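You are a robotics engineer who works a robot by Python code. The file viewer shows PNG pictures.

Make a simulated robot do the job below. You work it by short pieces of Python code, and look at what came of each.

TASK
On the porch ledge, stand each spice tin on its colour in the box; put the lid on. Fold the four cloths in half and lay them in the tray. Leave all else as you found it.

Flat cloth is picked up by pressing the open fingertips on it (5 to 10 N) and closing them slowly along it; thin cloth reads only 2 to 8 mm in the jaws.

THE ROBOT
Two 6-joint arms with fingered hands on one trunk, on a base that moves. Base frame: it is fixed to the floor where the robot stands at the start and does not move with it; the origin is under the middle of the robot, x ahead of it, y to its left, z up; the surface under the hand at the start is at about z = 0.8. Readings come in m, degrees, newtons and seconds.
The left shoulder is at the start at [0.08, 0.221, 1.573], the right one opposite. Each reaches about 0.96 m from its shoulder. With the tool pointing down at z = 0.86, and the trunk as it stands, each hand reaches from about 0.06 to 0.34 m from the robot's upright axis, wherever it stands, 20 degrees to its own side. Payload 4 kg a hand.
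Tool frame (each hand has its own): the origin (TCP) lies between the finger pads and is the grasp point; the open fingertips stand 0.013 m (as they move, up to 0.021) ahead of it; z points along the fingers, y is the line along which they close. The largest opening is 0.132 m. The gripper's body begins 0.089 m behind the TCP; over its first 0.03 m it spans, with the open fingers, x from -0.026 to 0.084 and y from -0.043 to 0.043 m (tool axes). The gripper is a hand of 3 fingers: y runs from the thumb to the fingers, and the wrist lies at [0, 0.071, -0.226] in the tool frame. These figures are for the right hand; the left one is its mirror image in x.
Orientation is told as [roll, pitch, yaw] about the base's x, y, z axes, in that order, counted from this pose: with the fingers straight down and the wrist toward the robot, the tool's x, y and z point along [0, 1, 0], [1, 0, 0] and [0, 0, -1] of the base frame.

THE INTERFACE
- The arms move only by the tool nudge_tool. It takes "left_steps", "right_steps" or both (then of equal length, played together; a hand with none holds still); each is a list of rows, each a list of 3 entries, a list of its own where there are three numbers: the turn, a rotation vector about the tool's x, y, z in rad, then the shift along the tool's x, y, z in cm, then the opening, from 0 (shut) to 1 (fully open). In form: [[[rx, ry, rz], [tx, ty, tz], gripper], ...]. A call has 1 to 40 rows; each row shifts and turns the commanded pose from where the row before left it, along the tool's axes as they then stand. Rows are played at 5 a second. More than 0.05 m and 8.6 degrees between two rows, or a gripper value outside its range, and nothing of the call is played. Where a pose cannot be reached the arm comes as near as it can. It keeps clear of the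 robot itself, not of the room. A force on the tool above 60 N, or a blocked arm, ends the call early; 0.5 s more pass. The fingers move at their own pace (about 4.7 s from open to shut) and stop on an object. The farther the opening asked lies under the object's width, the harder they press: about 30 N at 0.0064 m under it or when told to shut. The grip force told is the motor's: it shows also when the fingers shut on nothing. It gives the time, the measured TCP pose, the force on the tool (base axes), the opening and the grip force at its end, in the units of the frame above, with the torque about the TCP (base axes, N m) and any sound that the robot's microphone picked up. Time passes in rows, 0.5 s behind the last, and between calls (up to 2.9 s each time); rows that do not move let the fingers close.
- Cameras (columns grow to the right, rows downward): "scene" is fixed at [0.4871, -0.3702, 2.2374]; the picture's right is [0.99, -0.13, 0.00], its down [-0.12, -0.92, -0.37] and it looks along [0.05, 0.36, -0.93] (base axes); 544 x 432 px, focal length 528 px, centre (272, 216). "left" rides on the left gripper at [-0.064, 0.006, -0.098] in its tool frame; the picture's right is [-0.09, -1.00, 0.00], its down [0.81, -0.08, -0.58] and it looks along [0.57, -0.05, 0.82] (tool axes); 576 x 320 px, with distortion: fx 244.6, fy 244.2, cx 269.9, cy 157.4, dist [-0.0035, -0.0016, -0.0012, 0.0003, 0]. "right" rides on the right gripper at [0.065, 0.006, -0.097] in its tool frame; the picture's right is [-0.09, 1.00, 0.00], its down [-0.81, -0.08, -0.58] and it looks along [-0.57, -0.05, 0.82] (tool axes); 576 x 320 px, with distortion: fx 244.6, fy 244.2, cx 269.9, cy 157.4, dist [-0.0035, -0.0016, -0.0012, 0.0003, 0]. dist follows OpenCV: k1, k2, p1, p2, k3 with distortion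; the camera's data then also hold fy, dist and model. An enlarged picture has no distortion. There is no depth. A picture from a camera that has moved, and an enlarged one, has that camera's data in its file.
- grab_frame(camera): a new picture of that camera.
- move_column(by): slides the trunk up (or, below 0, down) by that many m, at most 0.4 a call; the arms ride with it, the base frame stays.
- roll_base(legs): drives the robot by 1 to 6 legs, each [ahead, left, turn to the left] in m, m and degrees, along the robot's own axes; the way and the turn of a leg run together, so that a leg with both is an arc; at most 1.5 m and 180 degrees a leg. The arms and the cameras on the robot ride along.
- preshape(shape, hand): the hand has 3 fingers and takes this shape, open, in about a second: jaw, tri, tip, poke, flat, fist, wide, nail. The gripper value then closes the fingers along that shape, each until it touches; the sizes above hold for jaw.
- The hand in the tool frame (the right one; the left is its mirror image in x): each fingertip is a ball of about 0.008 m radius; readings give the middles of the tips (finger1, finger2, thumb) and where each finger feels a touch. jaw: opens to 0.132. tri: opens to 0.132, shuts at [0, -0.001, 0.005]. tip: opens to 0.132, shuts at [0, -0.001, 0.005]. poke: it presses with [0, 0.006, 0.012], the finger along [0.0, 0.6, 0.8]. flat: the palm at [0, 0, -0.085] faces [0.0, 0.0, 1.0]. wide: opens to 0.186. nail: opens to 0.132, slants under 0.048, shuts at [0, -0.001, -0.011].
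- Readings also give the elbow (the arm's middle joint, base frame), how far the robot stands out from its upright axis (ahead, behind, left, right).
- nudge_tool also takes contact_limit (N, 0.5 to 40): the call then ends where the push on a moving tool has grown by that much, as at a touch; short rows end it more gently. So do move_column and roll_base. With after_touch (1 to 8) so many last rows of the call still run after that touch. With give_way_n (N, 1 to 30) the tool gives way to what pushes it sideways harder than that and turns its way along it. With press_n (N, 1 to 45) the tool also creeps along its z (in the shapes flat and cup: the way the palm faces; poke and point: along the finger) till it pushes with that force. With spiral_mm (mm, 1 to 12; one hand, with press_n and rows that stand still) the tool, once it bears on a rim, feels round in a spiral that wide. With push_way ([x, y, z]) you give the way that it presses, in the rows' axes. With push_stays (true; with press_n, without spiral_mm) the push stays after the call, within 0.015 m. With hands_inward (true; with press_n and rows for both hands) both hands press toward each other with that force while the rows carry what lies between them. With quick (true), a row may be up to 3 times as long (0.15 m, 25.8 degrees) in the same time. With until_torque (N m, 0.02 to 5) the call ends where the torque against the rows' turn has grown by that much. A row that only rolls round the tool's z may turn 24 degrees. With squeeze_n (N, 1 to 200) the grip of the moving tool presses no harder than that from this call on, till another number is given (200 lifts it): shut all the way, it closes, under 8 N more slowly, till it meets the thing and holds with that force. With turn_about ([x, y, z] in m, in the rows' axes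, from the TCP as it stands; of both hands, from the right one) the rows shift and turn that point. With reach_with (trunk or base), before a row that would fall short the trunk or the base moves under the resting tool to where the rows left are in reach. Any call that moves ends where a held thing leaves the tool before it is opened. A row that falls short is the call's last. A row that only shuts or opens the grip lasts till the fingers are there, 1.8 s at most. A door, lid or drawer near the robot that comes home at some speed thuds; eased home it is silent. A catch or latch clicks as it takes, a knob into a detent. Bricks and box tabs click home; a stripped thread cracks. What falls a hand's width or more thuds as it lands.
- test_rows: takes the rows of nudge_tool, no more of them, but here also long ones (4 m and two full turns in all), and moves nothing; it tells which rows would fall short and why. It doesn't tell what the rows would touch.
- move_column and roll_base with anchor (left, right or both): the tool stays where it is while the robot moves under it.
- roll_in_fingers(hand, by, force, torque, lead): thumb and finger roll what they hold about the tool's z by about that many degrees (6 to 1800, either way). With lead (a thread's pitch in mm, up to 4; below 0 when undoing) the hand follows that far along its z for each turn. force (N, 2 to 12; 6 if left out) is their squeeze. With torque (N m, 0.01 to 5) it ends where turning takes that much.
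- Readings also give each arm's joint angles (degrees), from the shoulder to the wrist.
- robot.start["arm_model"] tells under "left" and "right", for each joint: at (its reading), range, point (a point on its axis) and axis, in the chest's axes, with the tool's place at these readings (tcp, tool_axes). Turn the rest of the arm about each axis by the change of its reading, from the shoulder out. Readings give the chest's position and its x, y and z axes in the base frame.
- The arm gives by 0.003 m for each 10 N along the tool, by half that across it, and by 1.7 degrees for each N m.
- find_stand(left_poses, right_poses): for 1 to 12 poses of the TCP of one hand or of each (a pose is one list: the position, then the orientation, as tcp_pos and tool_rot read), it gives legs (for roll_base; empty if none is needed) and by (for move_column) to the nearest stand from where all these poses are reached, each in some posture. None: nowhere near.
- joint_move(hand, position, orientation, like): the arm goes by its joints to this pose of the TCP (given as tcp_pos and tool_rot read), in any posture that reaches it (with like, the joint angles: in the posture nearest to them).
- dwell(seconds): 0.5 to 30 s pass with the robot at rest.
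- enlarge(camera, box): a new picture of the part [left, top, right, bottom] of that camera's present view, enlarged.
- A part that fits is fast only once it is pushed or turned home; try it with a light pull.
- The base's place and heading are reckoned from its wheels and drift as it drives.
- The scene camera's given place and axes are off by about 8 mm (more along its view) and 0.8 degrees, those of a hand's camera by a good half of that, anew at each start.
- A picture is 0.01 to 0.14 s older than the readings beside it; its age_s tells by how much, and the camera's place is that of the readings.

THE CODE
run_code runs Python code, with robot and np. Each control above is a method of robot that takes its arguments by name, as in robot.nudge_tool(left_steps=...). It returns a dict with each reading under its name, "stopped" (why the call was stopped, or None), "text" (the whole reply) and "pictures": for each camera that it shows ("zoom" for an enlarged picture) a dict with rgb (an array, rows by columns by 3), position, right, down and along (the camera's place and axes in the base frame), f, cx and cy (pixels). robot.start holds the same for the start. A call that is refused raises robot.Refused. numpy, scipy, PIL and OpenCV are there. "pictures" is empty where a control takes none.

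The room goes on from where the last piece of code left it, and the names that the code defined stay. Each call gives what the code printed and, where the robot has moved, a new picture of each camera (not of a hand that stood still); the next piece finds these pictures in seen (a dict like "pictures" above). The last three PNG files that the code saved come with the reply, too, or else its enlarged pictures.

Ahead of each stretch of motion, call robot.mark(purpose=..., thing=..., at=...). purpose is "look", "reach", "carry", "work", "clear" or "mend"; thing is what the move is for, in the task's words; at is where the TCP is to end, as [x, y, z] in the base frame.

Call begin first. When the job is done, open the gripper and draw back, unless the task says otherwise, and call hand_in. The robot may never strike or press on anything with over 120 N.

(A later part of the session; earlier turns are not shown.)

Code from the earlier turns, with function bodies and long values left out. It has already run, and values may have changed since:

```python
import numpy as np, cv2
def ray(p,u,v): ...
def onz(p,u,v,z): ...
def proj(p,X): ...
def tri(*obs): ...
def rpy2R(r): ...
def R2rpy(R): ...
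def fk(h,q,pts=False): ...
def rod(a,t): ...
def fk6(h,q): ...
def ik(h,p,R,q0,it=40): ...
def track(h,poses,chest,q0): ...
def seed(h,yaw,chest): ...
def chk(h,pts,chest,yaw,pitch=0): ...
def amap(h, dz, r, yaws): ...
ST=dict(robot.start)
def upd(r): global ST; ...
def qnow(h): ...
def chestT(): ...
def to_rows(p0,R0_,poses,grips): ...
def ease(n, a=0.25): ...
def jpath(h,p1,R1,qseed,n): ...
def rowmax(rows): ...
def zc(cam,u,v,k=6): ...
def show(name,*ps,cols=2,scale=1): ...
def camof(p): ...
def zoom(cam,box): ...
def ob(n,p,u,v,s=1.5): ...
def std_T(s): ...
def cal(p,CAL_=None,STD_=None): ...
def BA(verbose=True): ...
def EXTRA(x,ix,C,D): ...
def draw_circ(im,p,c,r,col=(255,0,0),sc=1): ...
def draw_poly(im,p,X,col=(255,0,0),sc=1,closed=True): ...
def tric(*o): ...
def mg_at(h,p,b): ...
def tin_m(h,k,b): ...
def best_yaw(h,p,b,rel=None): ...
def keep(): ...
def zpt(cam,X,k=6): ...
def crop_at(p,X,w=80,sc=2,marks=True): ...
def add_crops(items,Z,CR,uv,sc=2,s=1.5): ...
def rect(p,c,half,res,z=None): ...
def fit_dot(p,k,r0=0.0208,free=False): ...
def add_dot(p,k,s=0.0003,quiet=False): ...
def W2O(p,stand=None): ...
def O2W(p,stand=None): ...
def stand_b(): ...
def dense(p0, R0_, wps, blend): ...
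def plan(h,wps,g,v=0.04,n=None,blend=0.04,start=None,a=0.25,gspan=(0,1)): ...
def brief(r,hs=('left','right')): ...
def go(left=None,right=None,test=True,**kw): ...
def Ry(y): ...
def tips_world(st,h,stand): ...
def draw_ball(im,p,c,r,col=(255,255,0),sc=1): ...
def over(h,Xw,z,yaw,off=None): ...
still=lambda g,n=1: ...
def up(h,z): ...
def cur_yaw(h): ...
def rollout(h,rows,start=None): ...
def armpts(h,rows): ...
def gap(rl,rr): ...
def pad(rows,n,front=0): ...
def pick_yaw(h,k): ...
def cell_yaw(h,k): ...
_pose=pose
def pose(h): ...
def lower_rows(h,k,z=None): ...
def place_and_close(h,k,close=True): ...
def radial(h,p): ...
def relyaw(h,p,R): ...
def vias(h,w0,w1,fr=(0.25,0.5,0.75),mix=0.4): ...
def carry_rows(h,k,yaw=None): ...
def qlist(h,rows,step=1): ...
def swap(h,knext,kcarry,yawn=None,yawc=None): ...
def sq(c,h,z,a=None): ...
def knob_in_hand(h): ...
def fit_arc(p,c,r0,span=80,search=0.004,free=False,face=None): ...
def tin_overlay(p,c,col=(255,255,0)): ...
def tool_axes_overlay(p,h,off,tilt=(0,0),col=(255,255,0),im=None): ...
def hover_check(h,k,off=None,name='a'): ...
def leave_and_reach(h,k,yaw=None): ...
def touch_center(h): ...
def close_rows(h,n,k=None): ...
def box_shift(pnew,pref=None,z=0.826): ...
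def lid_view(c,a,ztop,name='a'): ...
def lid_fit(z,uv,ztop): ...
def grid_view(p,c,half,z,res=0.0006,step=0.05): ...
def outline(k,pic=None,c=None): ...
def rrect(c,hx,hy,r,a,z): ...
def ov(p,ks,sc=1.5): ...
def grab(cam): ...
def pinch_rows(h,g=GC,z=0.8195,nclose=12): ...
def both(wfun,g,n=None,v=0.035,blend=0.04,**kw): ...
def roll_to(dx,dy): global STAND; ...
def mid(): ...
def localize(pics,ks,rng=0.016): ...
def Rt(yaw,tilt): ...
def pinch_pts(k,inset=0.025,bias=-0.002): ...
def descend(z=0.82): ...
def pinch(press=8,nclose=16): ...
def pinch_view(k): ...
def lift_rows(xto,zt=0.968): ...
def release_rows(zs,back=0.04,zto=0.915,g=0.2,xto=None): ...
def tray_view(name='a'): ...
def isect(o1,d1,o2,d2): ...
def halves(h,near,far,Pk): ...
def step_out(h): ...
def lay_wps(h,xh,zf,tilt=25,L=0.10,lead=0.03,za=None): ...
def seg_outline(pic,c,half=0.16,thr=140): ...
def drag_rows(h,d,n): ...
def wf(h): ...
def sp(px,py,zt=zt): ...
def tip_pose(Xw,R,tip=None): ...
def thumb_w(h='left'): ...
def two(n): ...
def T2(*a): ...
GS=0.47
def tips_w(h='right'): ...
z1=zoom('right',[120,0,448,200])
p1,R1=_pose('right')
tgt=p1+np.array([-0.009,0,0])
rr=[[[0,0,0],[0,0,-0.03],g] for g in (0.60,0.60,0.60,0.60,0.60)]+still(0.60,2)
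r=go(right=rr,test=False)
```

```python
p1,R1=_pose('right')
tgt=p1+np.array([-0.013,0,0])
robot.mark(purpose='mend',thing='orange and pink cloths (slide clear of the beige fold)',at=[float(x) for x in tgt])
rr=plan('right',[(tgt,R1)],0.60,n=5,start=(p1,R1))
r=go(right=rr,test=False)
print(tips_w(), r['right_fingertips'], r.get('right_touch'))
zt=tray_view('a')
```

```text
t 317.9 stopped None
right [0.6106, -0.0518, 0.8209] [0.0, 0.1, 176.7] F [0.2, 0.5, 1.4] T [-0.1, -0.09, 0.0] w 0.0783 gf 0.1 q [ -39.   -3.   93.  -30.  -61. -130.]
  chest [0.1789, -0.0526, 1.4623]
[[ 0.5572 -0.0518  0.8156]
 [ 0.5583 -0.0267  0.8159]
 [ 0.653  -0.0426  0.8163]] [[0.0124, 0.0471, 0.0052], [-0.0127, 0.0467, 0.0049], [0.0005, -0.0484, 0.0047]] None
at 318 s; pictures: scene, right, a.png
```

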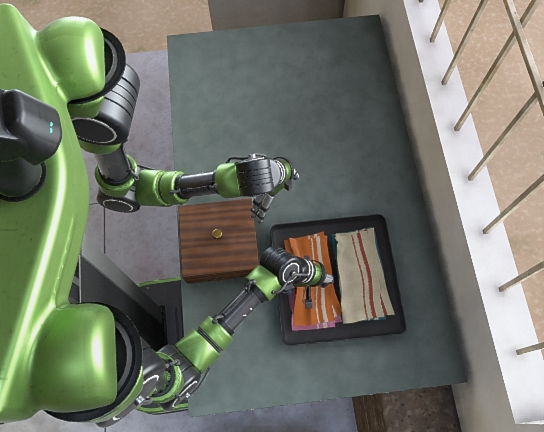

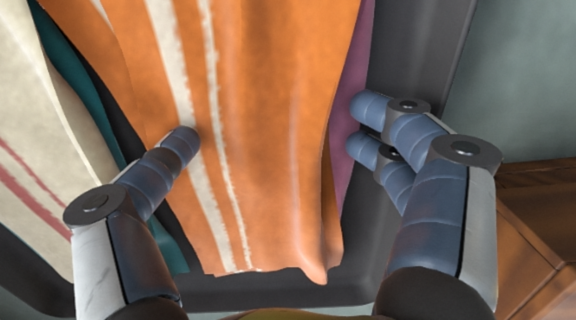

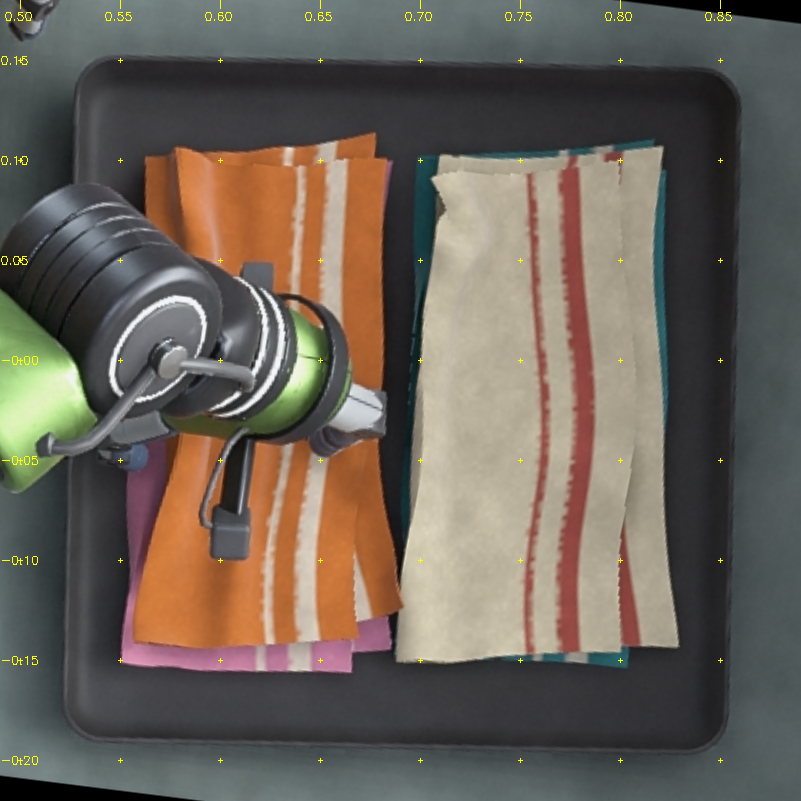

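```python
z1=zoom('right',[0,0,288,300]); show('b',z1,scale=2)
zs=zc('scene',345,285,5)
show('c',grid_view(zs,np.array([0.72,-0.03]),0.09,0.812,res=0.00025,step=0.02),grid_view(z1,np.array([0.72,-0.03]),0.09,0.812,res=0.00025,step=0.02))
```

```text
at 318 s; pictures: b.png, c.png
```

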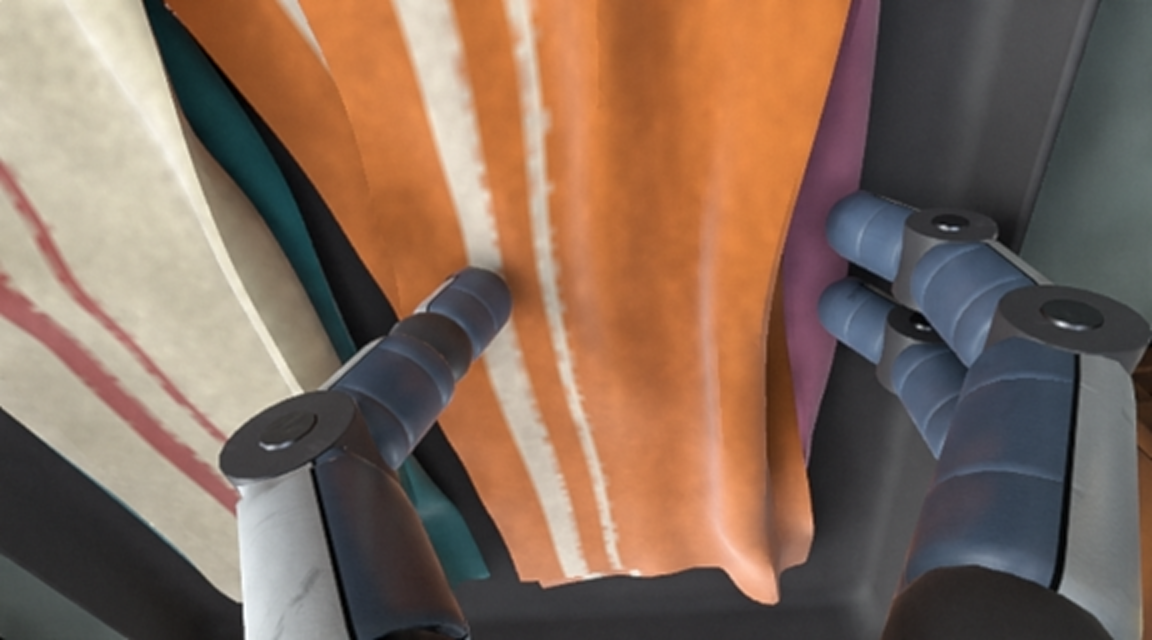

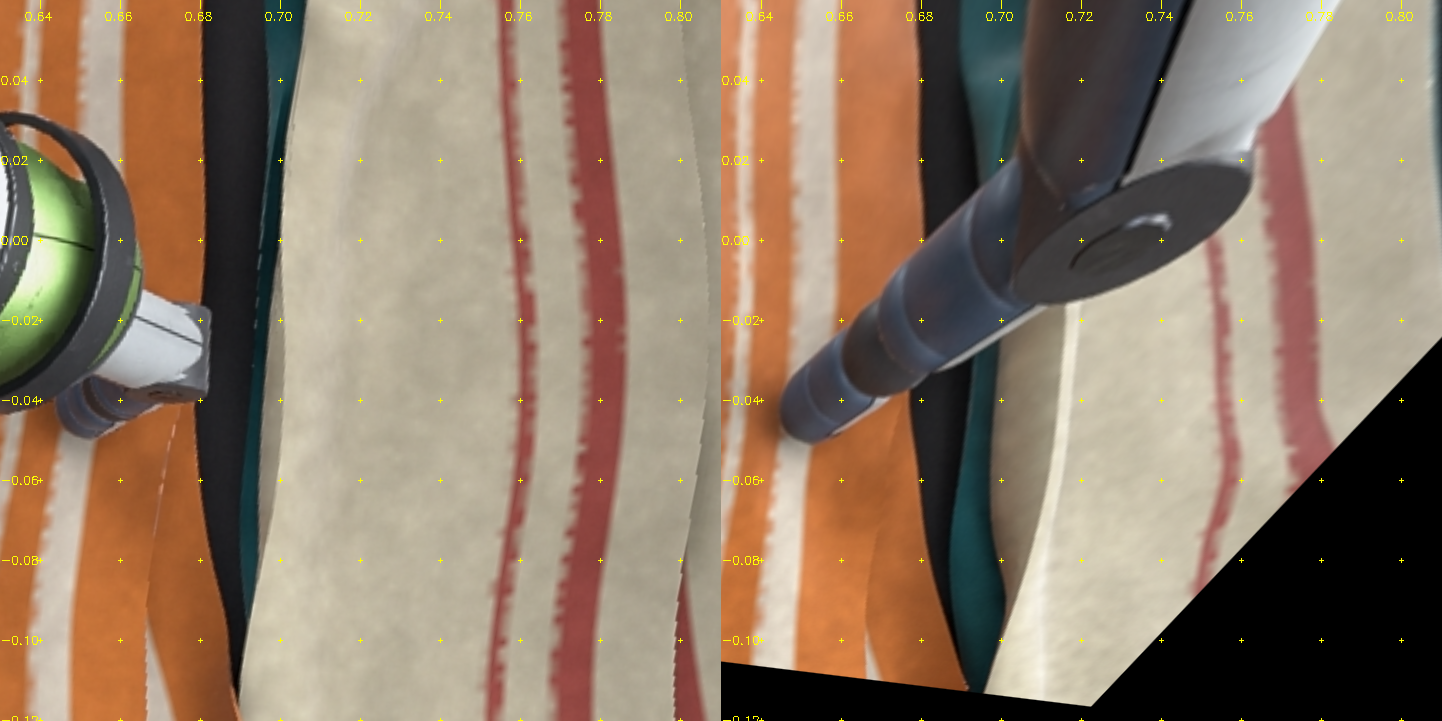

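```python
GB=0.52
FB=np.array([0,0.0419,0.005])
p1,R1=_pose('right')
Rb=Ry(177)
W=[(p1+[0.004,0,0.038],R1)]+[tip_pose(X,Rb,FB) for X in ([0.684,-0.06,0.856],[0.686,-0.06,0.829],[0.705,-0.06,0.8178])]
robot.mark(purpose='reach',thing='beige cloth (even out its top layer)',at=[float(x) for x in W[-1][0]])
rr=plan('right',W,(0.60,GB),n=16,blend=0.012,start=(p1,R1),gspan=(0.25,0.6))
print(np.round([r_[1] for r_ in rr],2).tolist())
print(gap(still(1.0,16),rr))
r=go(right=rr)
print(tips_w(), r['right_fingertips'], r.get('right_touch'))
zt=tray_view('a')
z1=zoom('right',[120,0,448,200]); show('b',z1,scale=2)
```

```text
[[-0.0, -0.04, -0.4], [-0.0, -0.08, -0.8], [-0.01, -0.13, -1.19], [0.05, -0.49, -1.18], [0.19, -1.37, -0.26], [0.23, -1.58, -0.03], [0.23, -1.58, -0.03], [0.23, -1.58, -0.03], [0.23, -1.58, -0.03], [0.23, -1.58, -0.03], [0.22, -1.51, 0.05], [0.09, -0.71, 0.93], [-0.01, -0.3, 1.42], [-0.02, -0.73, 0.78], [-0.02, -0.67, 0.4], [-0.01, -0.33, 0.19]]
(np.float64(0.198), 3, np.float64(14.7), np.float64(27.3))
t 321.6 stopped None
right [0.7513, -0.0755, 0.8218] [-0.1, -0.2, 177.1] F [-0.8, 0.4, 0.3] T [-0.08, -0.1, 0.01] w 0.0688 gf 0.1 q [ -25.   14.   72.  -22.  -52. -143.]
  chest [0.1797, -0.0525, 1.4623]
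[[ 0.7029 -0.0719  0.8168]
 [ 0.7032 -0.047   0.8172]
 [ 0.7886 -0.0612  0.8178]] [[0.0125, 0.0428, 0.0051], [-0.0124, 0.043, 0.0048], [0.0, -0.0426, 0.0039]] None
at 322 s; pictures: scene, right, a.png, b.png
```

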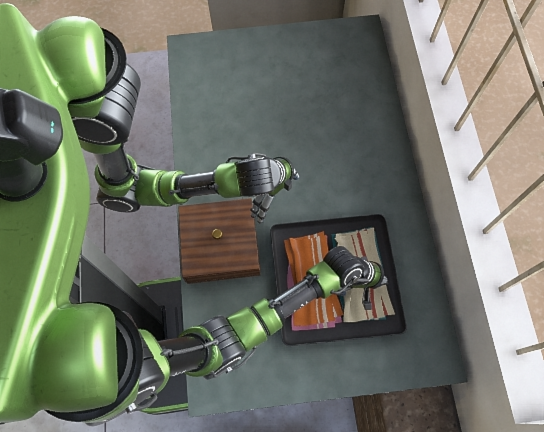

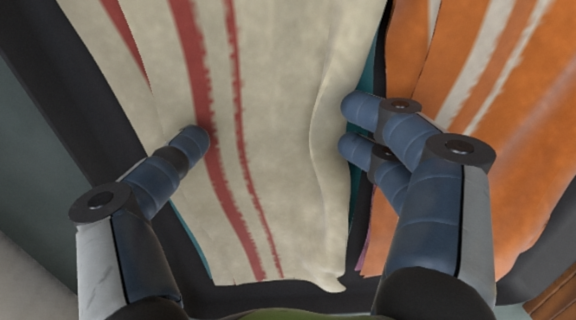

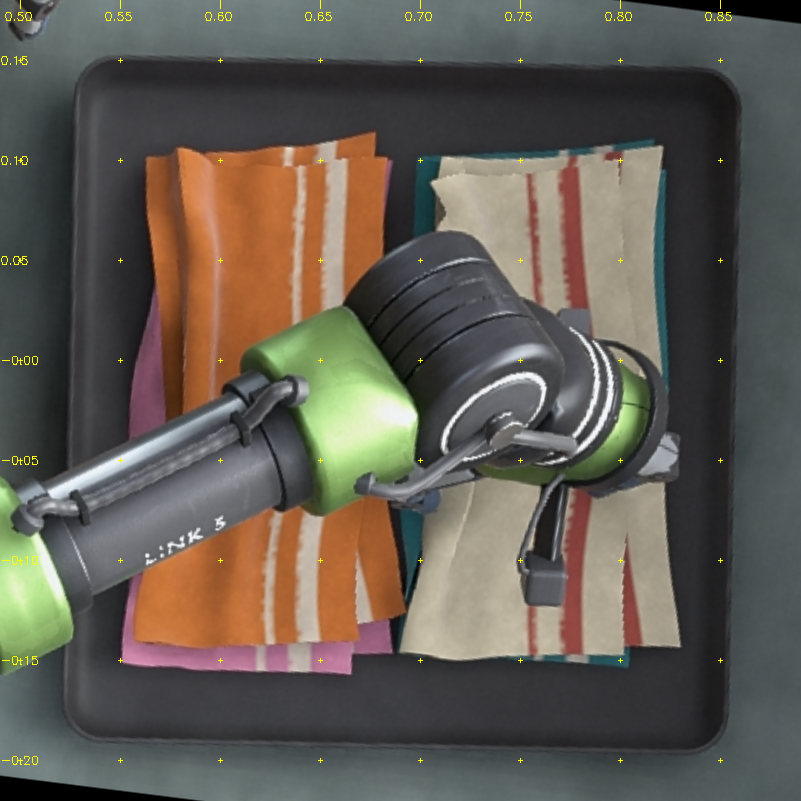

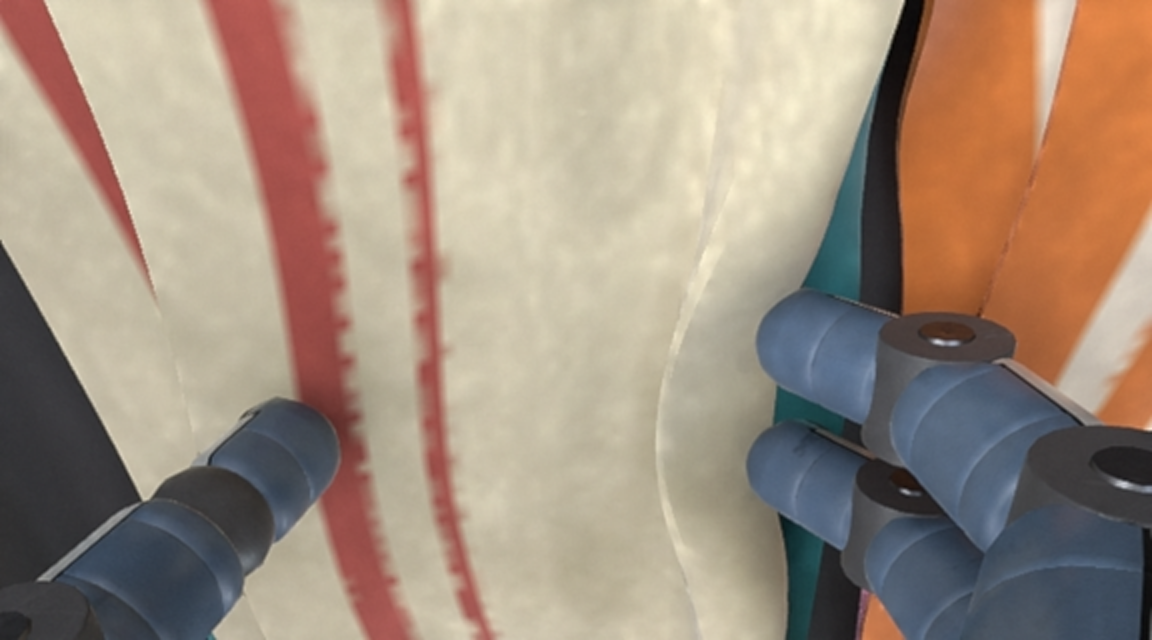

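```python
p1,R1=_pose('right')
tgt=p1+np.array([0.002,0,-0.0025])
robot.mark(purpose='work',thing='beige cloth (even out its top layer)',at=[float(x) for x in tgt+[0.007,0,0]])
rr=plan('right',[(tgt,R1)],GB,n=3,start=(p1,R1))+still(GB,2)
r=go(right=rr,test=False)
print(tips_w(), r['right_fingertips'], r.get('right_touch'), r.get('right_mean force'))
z1=zoom('right',[120,0,448,200]); show('b',z1,scale=2)
```

```text
t 323.0 stopped None
right [0.7541, -0.075, 0.8205] [-0.1, -0.1, 177.1] F [-1.1, 0.5, 2.4] T [-0.12, -0.13, -0.02] w 0.0695 gf 0.0 q [ -25.   15.   71.  -23.  -52. -143.]
  chest [0.1792, -0.0525, 1.4623]
[[ 0.7057 -0.0713  0.8155]
 [ 0.706  -0.0464  0.8158]
 [ 0.7914 -0.0602  0.8153]] [[0.0125, 0.0428, 0.0051], [-0.0124, 0.043, 0.0048], [-0.0004, -0.0426, 0.0051]] None [-1.07, 0.46, 1.99]
at 323 s; pictures: scene, b.png
```

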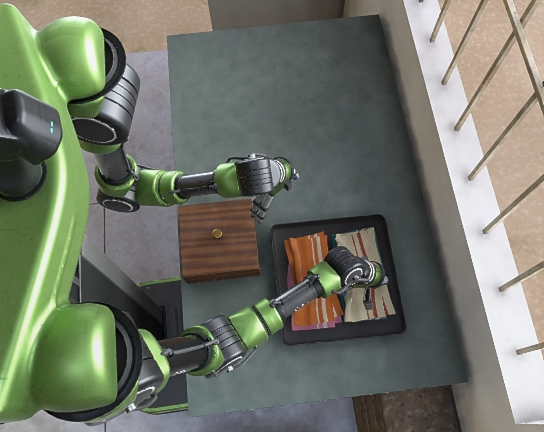

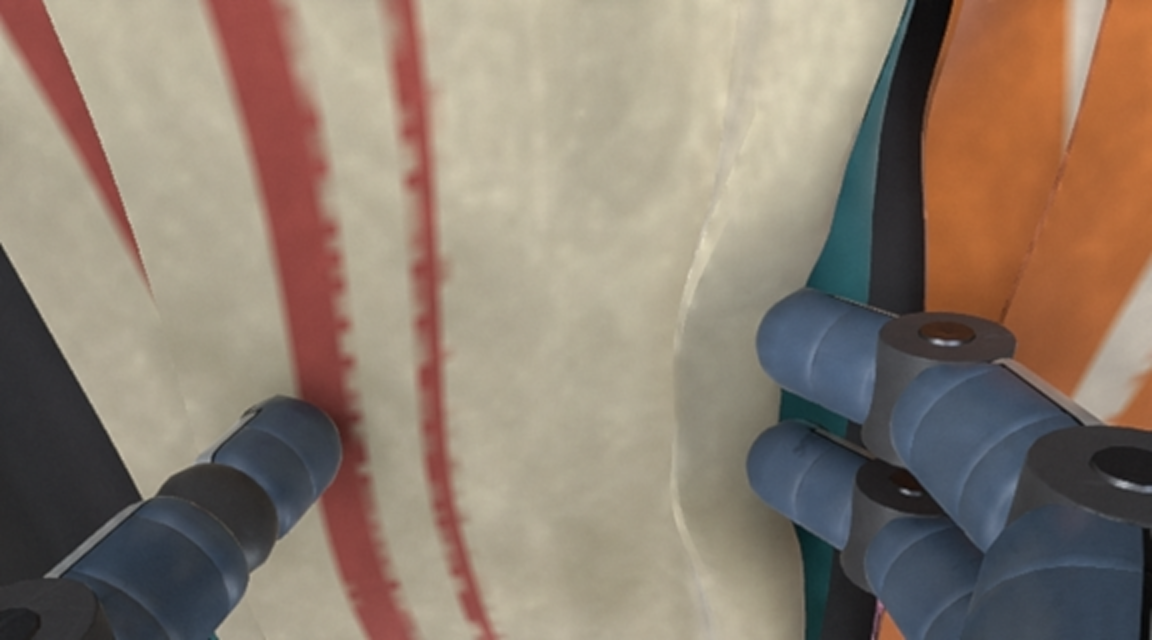

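```python
gs=[0.52,0.545,0.57,0.595,0.62,0.62]
rr=[[[0.012,0,0],[0,0,0.03],0.52]]+[[[0,0,0],[0,-0.08,0],g] for g in gs[1:5]]+still(0.62,1)
r=go(right=rr,test=False)
print(tips_w(), r['right_fingertips'], r.get('right_touch'), r.get('right_mean force'))
zt=tray_view('a')
z1=zoom('right',[120,0,448,200]); show('b',z1,scale=2)
```

```text
t 325.0 stopped None
right [0.7573, -0.0754, 0.82] [0.0, 0.5, 177.1] F [-0.7, 0.5, 2.1] T [-0.09, -0.19, 0.0] w 0.0562 gf 7.8 q [ -25.   15.   71.  -23.  -51. -143.]
  chest [0.1795, -0.0524, 1.4623]
[[ 0.7123 -0.0712  0.8148]
 [ 0.7146 -0.0476  0.8148]
 [ 0.7862 -0.0603  0.8172]] [[0.012, 0.0395, 0.0049], [-0.0116, 0.0377, 0.0049], [-0.0005, -0.0342, 0.0031]] None None
at 326 s; pictures: scene, right, a.png, b.png
```

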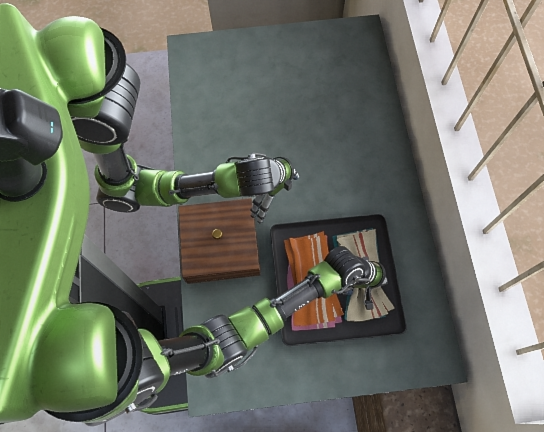

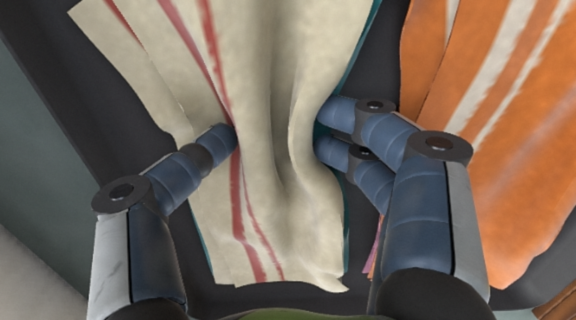

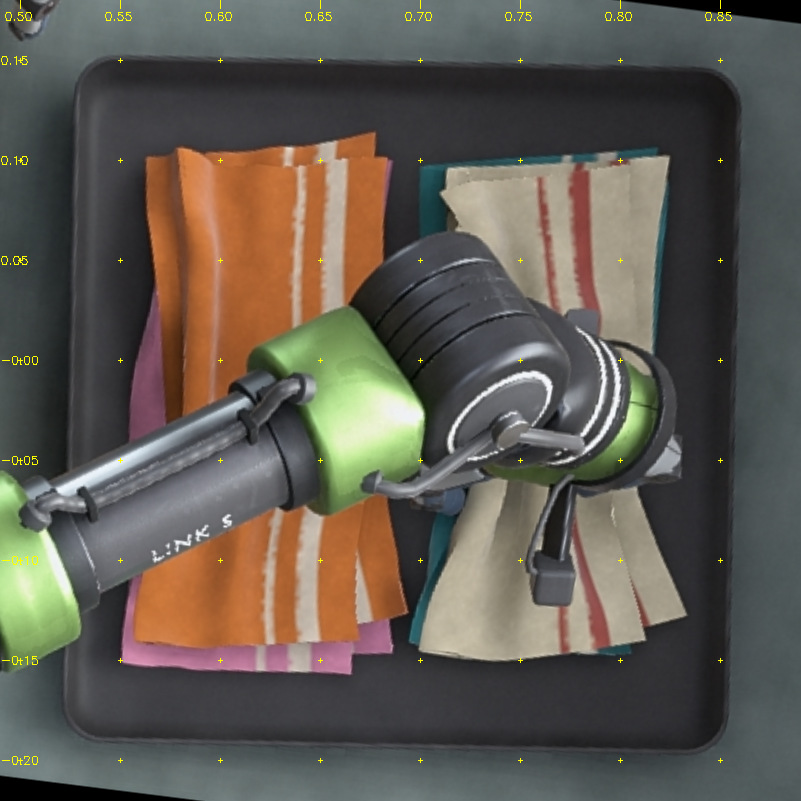

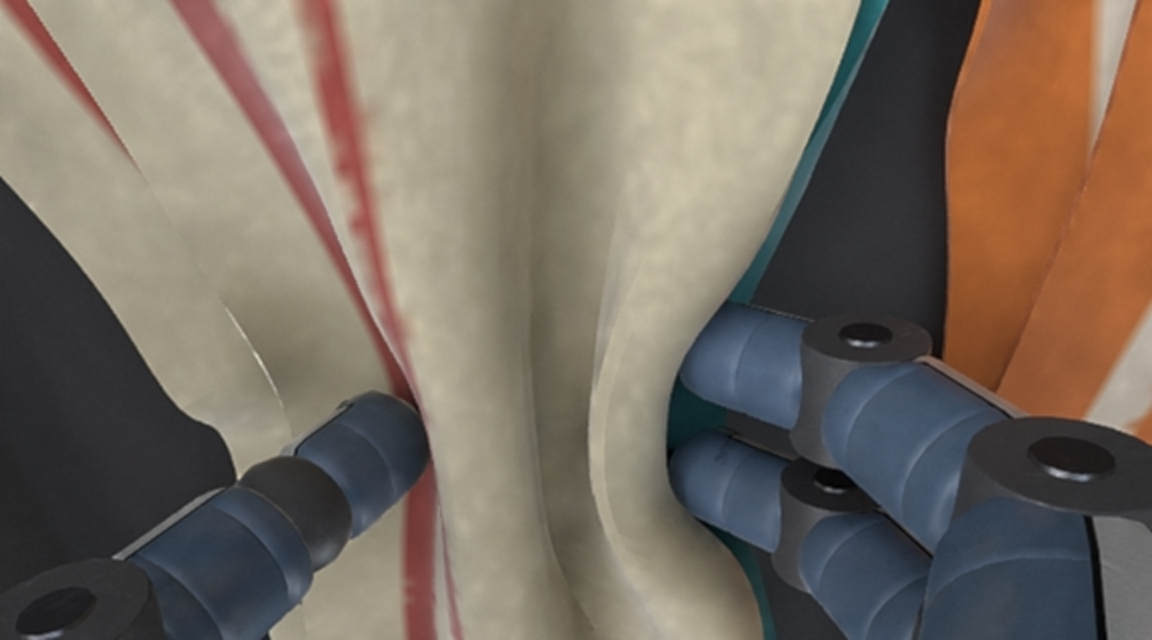

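```python
robot.mark(purpose='mend',thing='beige cloth (spread it flat again)',at=[float(x) for x in _pose('right')[0]])
r=go(right=still(0.655,7),test=False)
print(tips_w(), r['right_fingertips'], r.get('right_touch'), r.get('right_mean force'))
zt=tray_view('a')
z1=zoom('right',[120,0,448,200]); show('b',z1,scale=2)
```

```text
t 327.8 stopped None
right [0.7572, -0.0754, 0.8196] [0.0, 0.6, 177.1] F [-0.1, 0.5, 2.1] T [-0.12, -0.2, -0.02] w 0.0859 gf 0.1 q [ -25.   15.   71.  -23.  -51. -143.]
  chest [0.1796, -0.0525, 1.4623]
[[ 0.7004 -0.0712  0.8138]
 [ 0.7011 -0.0474  0.8141]
 [ 0.8034 -0.0615  0.8164]] [[0.0123, 0.0513, 0.0053], [-0.0116, 0.0511, 0.005], [0.0004, -0.0515, 0.0037]] None [-0.74, 0.5, 2.16]
at 328 s; pictures: scene, right, a.png, b.png
```

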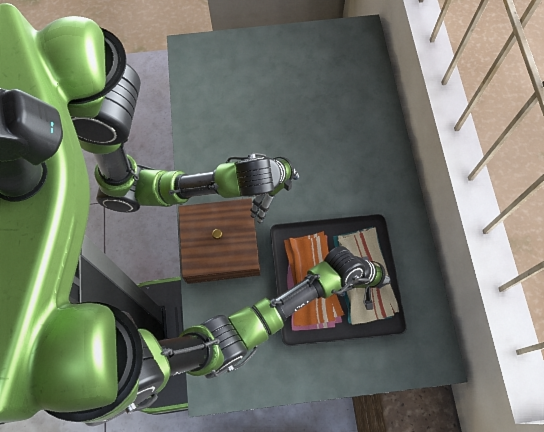

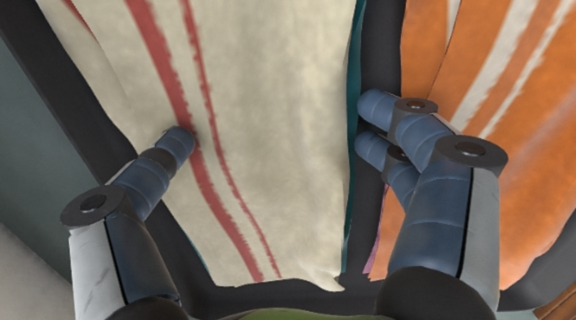

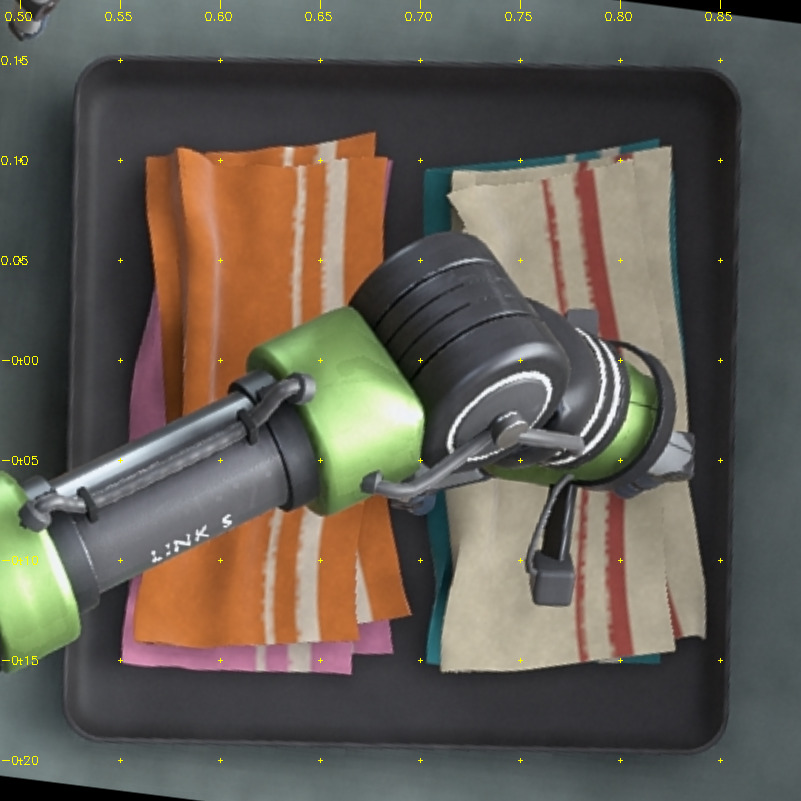

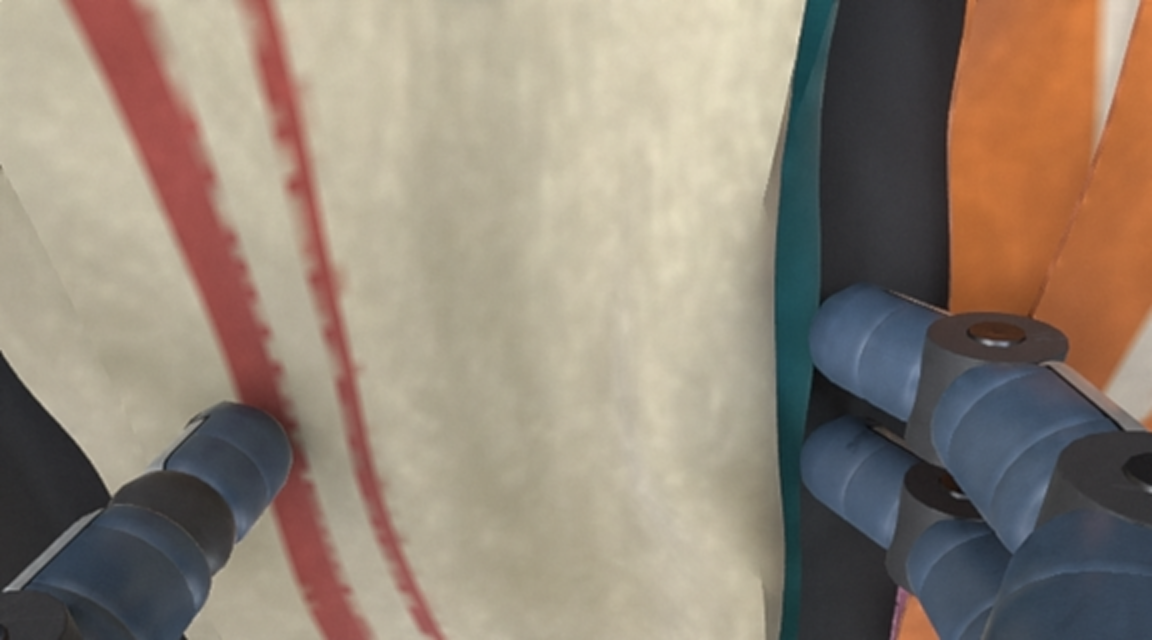

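```python
p1,R1=_pose('right')
tgt=p1+np.array([-0.007,0,0])
robot.mark(purpose='work',thing='beige cloth (slide off the tray wall)',at=[float(x) for x in tgt])
r=go(right=plan('right',[(tgt,R1)],0.655,n=4,start=(p1,R1)),test=False)
p1,R1=_pose('right')
endR=np.array([0.56,-0.24,0.98])
robot.mark(purpose='clear',thing='beige cloth',at=[float(x) for x in endR])
rr=plan('right',[(p1+[0,0,0.06],R1),(endR,Ry(160))],(0.655,1.0),n=16,start=(p1,R1),blend=0.03,gspan=(0.35,0.6))
print(gap(still(1.0,16),rr))
r=go(right=rr)
zt=tray_view('a')
```

```text
t 329.6 stopped None
right [0.7501, -0.0756, 0.8196] [0.0, 0.6, 177.1] F [0.0, 0.4, 2.4] T [-0.08, -0.27, 0.0] w 0.0878 gf 0.0 q [ -26.   14.   72.  -24.  -51. -142.]
  chest [0.1795, -0.0525, 1.4623]
(np.float64(0.252), 2, np.float64(14.6), np.float64(13.8))
t 333.6 stopped None
right [0.5603, -0.2414, 0.9793] [0.0, -0.1, 160.2] F [-0.5, 0.4, 0.1] T [-0.07, -0.06, -0.01] w 0.1319 gf 0.0 q [ -13.  -19.  134.  -21.  -81. -150.]
  chest [0.1786, -0.0531, 1.4623]
at 334 s; pictures: scene, right, a.png
```

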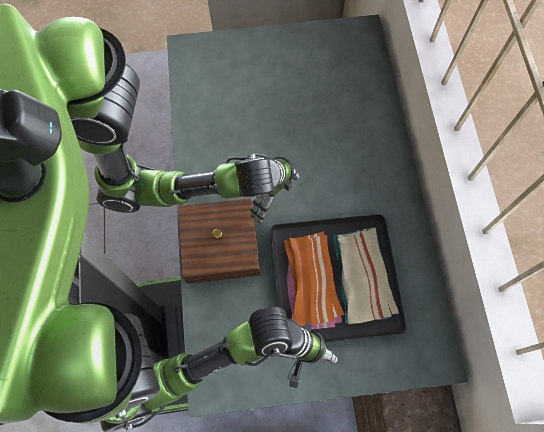

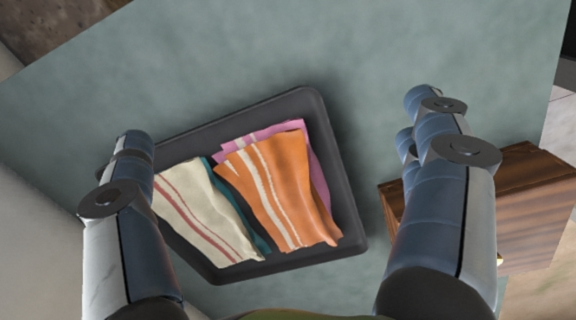

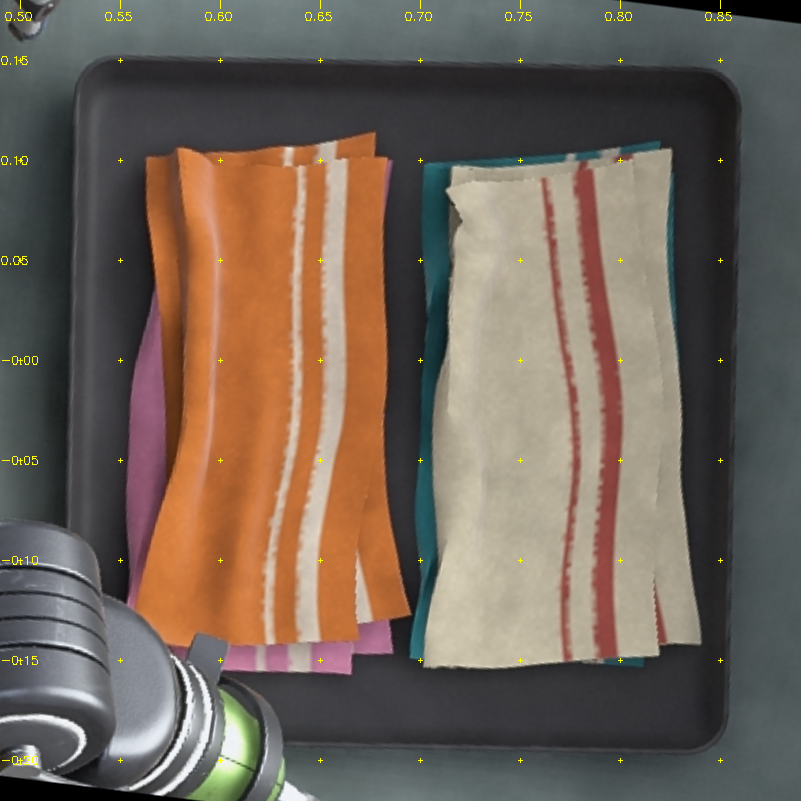

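```python
zr2=zc('right',222,160,6); zl2=zc('left',200,236,6); zs=zc('scene',335,322,6); zb=zc('scene',220,240,4)
show('d',zr2,zl2,zs,zb)
zl=zoom('left',[120,90,380,280]); zr=zoom('right',[130,100,380,290])
show('b',zl,zr,cols=1,scale=1.6)
```

```text
at 334 s; pictures: d.png, b.png
```

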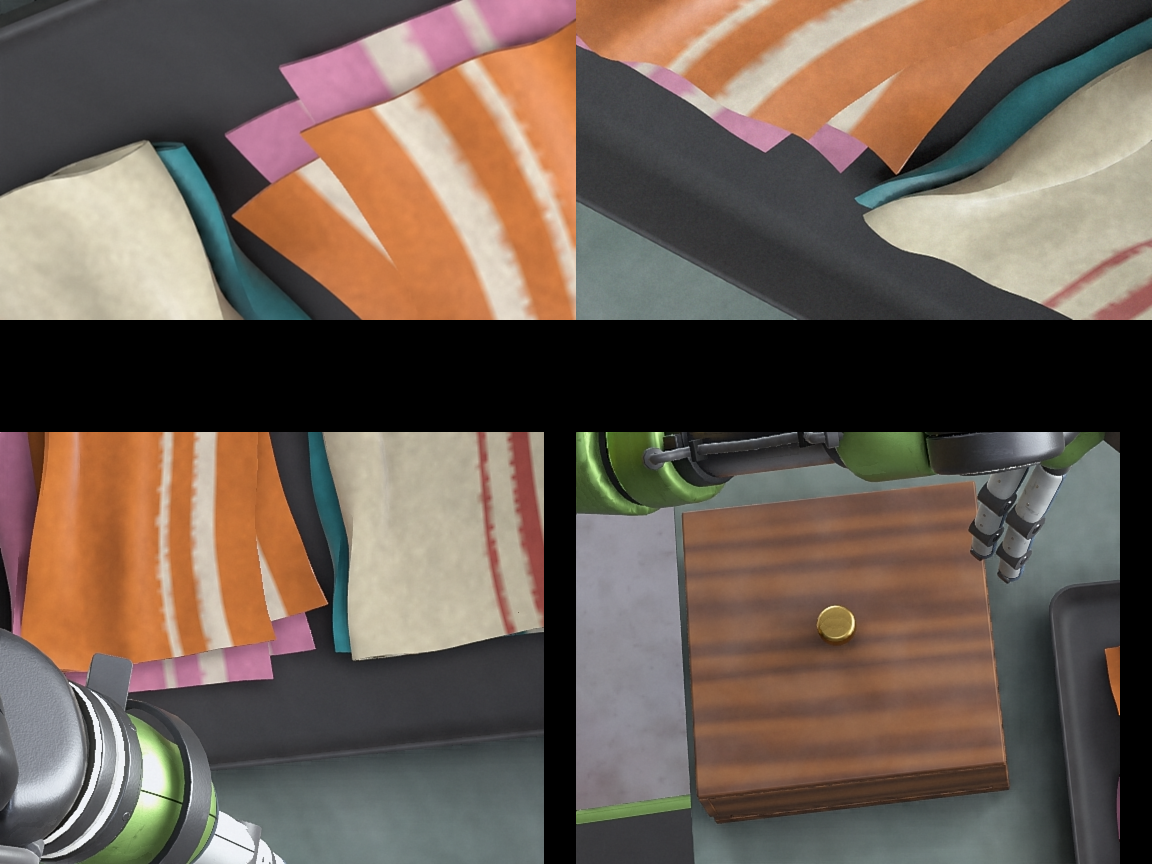

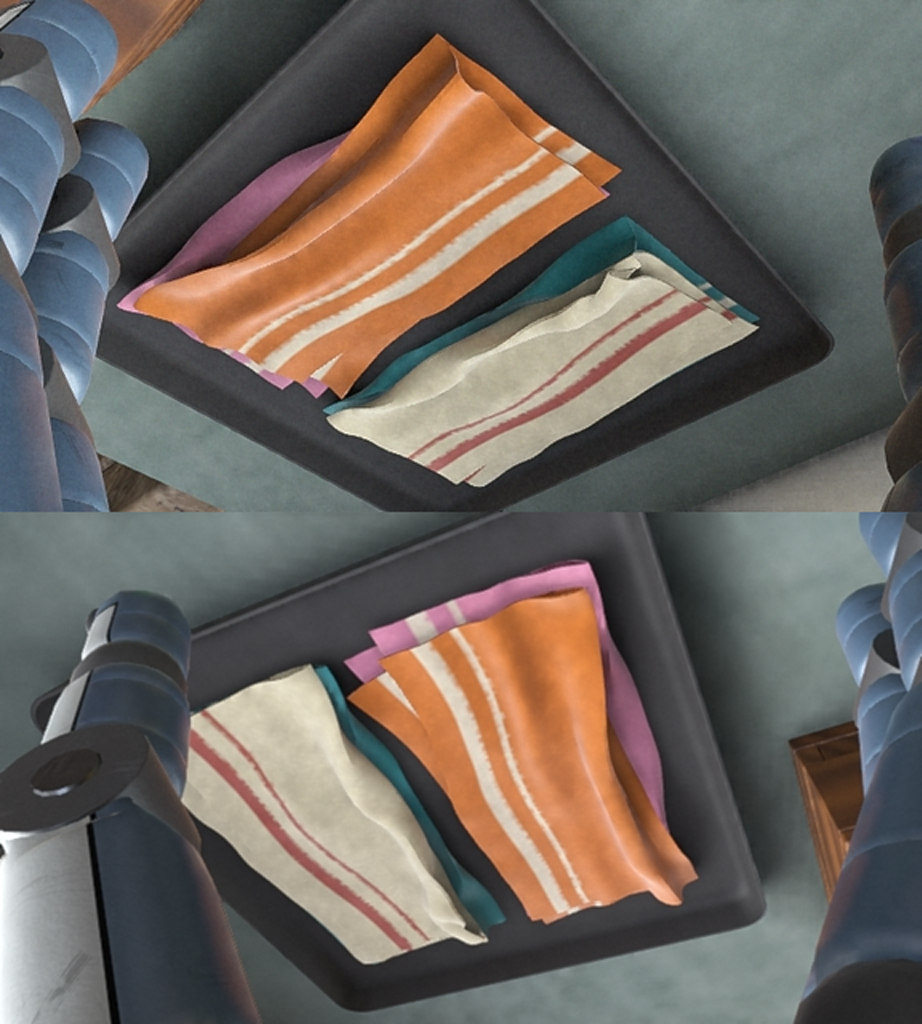

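```python
R2=cal(zr2);L2=cal(zl2);S=cal(zs)
ot=T2((R2,301,133),(L2,807-576,141),(S,274,640-432)); ob=T2((R2,232,216),(L2,895-576,176),(S,327,604-432))
pt=T2((R2,279,67),(L2,765-576,153),(S,272,679-432)); pb=T2((R2,225,136),(L2,841-576,173),(S,315,648-432))
for n,a,b in (('orange',ot,ob),('pink',pt,pb)): print(n,a,b,np.linalg.norm(a[0]-b[0]).round(4))
print(np.linalg.norm(onz(S,274,208,0.809)-onz(S,327,172,0.809)), np.linalg.norm(onz(R2,301,133,0.810)-onz(R2,232,216,0.808)))
```

```text
orange (array([ 0.6699, -0.1405,  0.8094]), [0.0002, 0.0013, 0.0011]) (array([ 0.6948, -0.1285,  0.8137]), [0.0003, 0.0009, 0.0007]) 0.028
pink (array([ 0.6664, -0.1572,  0.8073]), [0.0002, 0.0012, 0.0011]) (array([ 0.687 , -0.1463,  0.8084]), [0.0002, 0.0009, 0.0007]) 0.0233
0.02911913613572985 0.032596657166029455
at 334 s; pictures: none, as the robot has not moved
```

```python
now=robot.grab_frame(camera='scene')['pictures']['scene']
show('a',robot.start['pictures']['scene'],now)
print(ST['left_width'],ST['right_width'],_pose('left')[0],_pose('right')[0])
```

```text
0.1319 0.1319 [0.56   0.1504 0.9892] [ 0.5603 -0.2414  0.9793]
at 334 s; pictures: a.png
```

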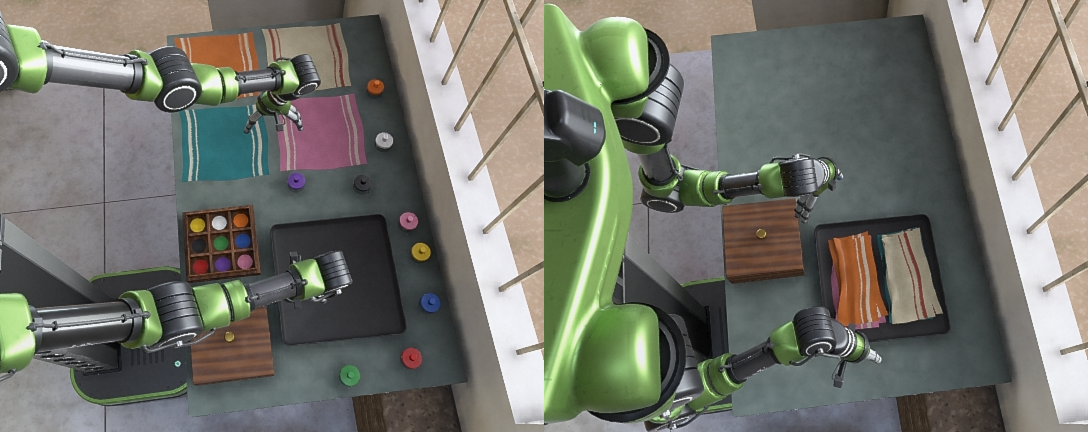

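Request:
hand_in()

```text
Handed in.
```

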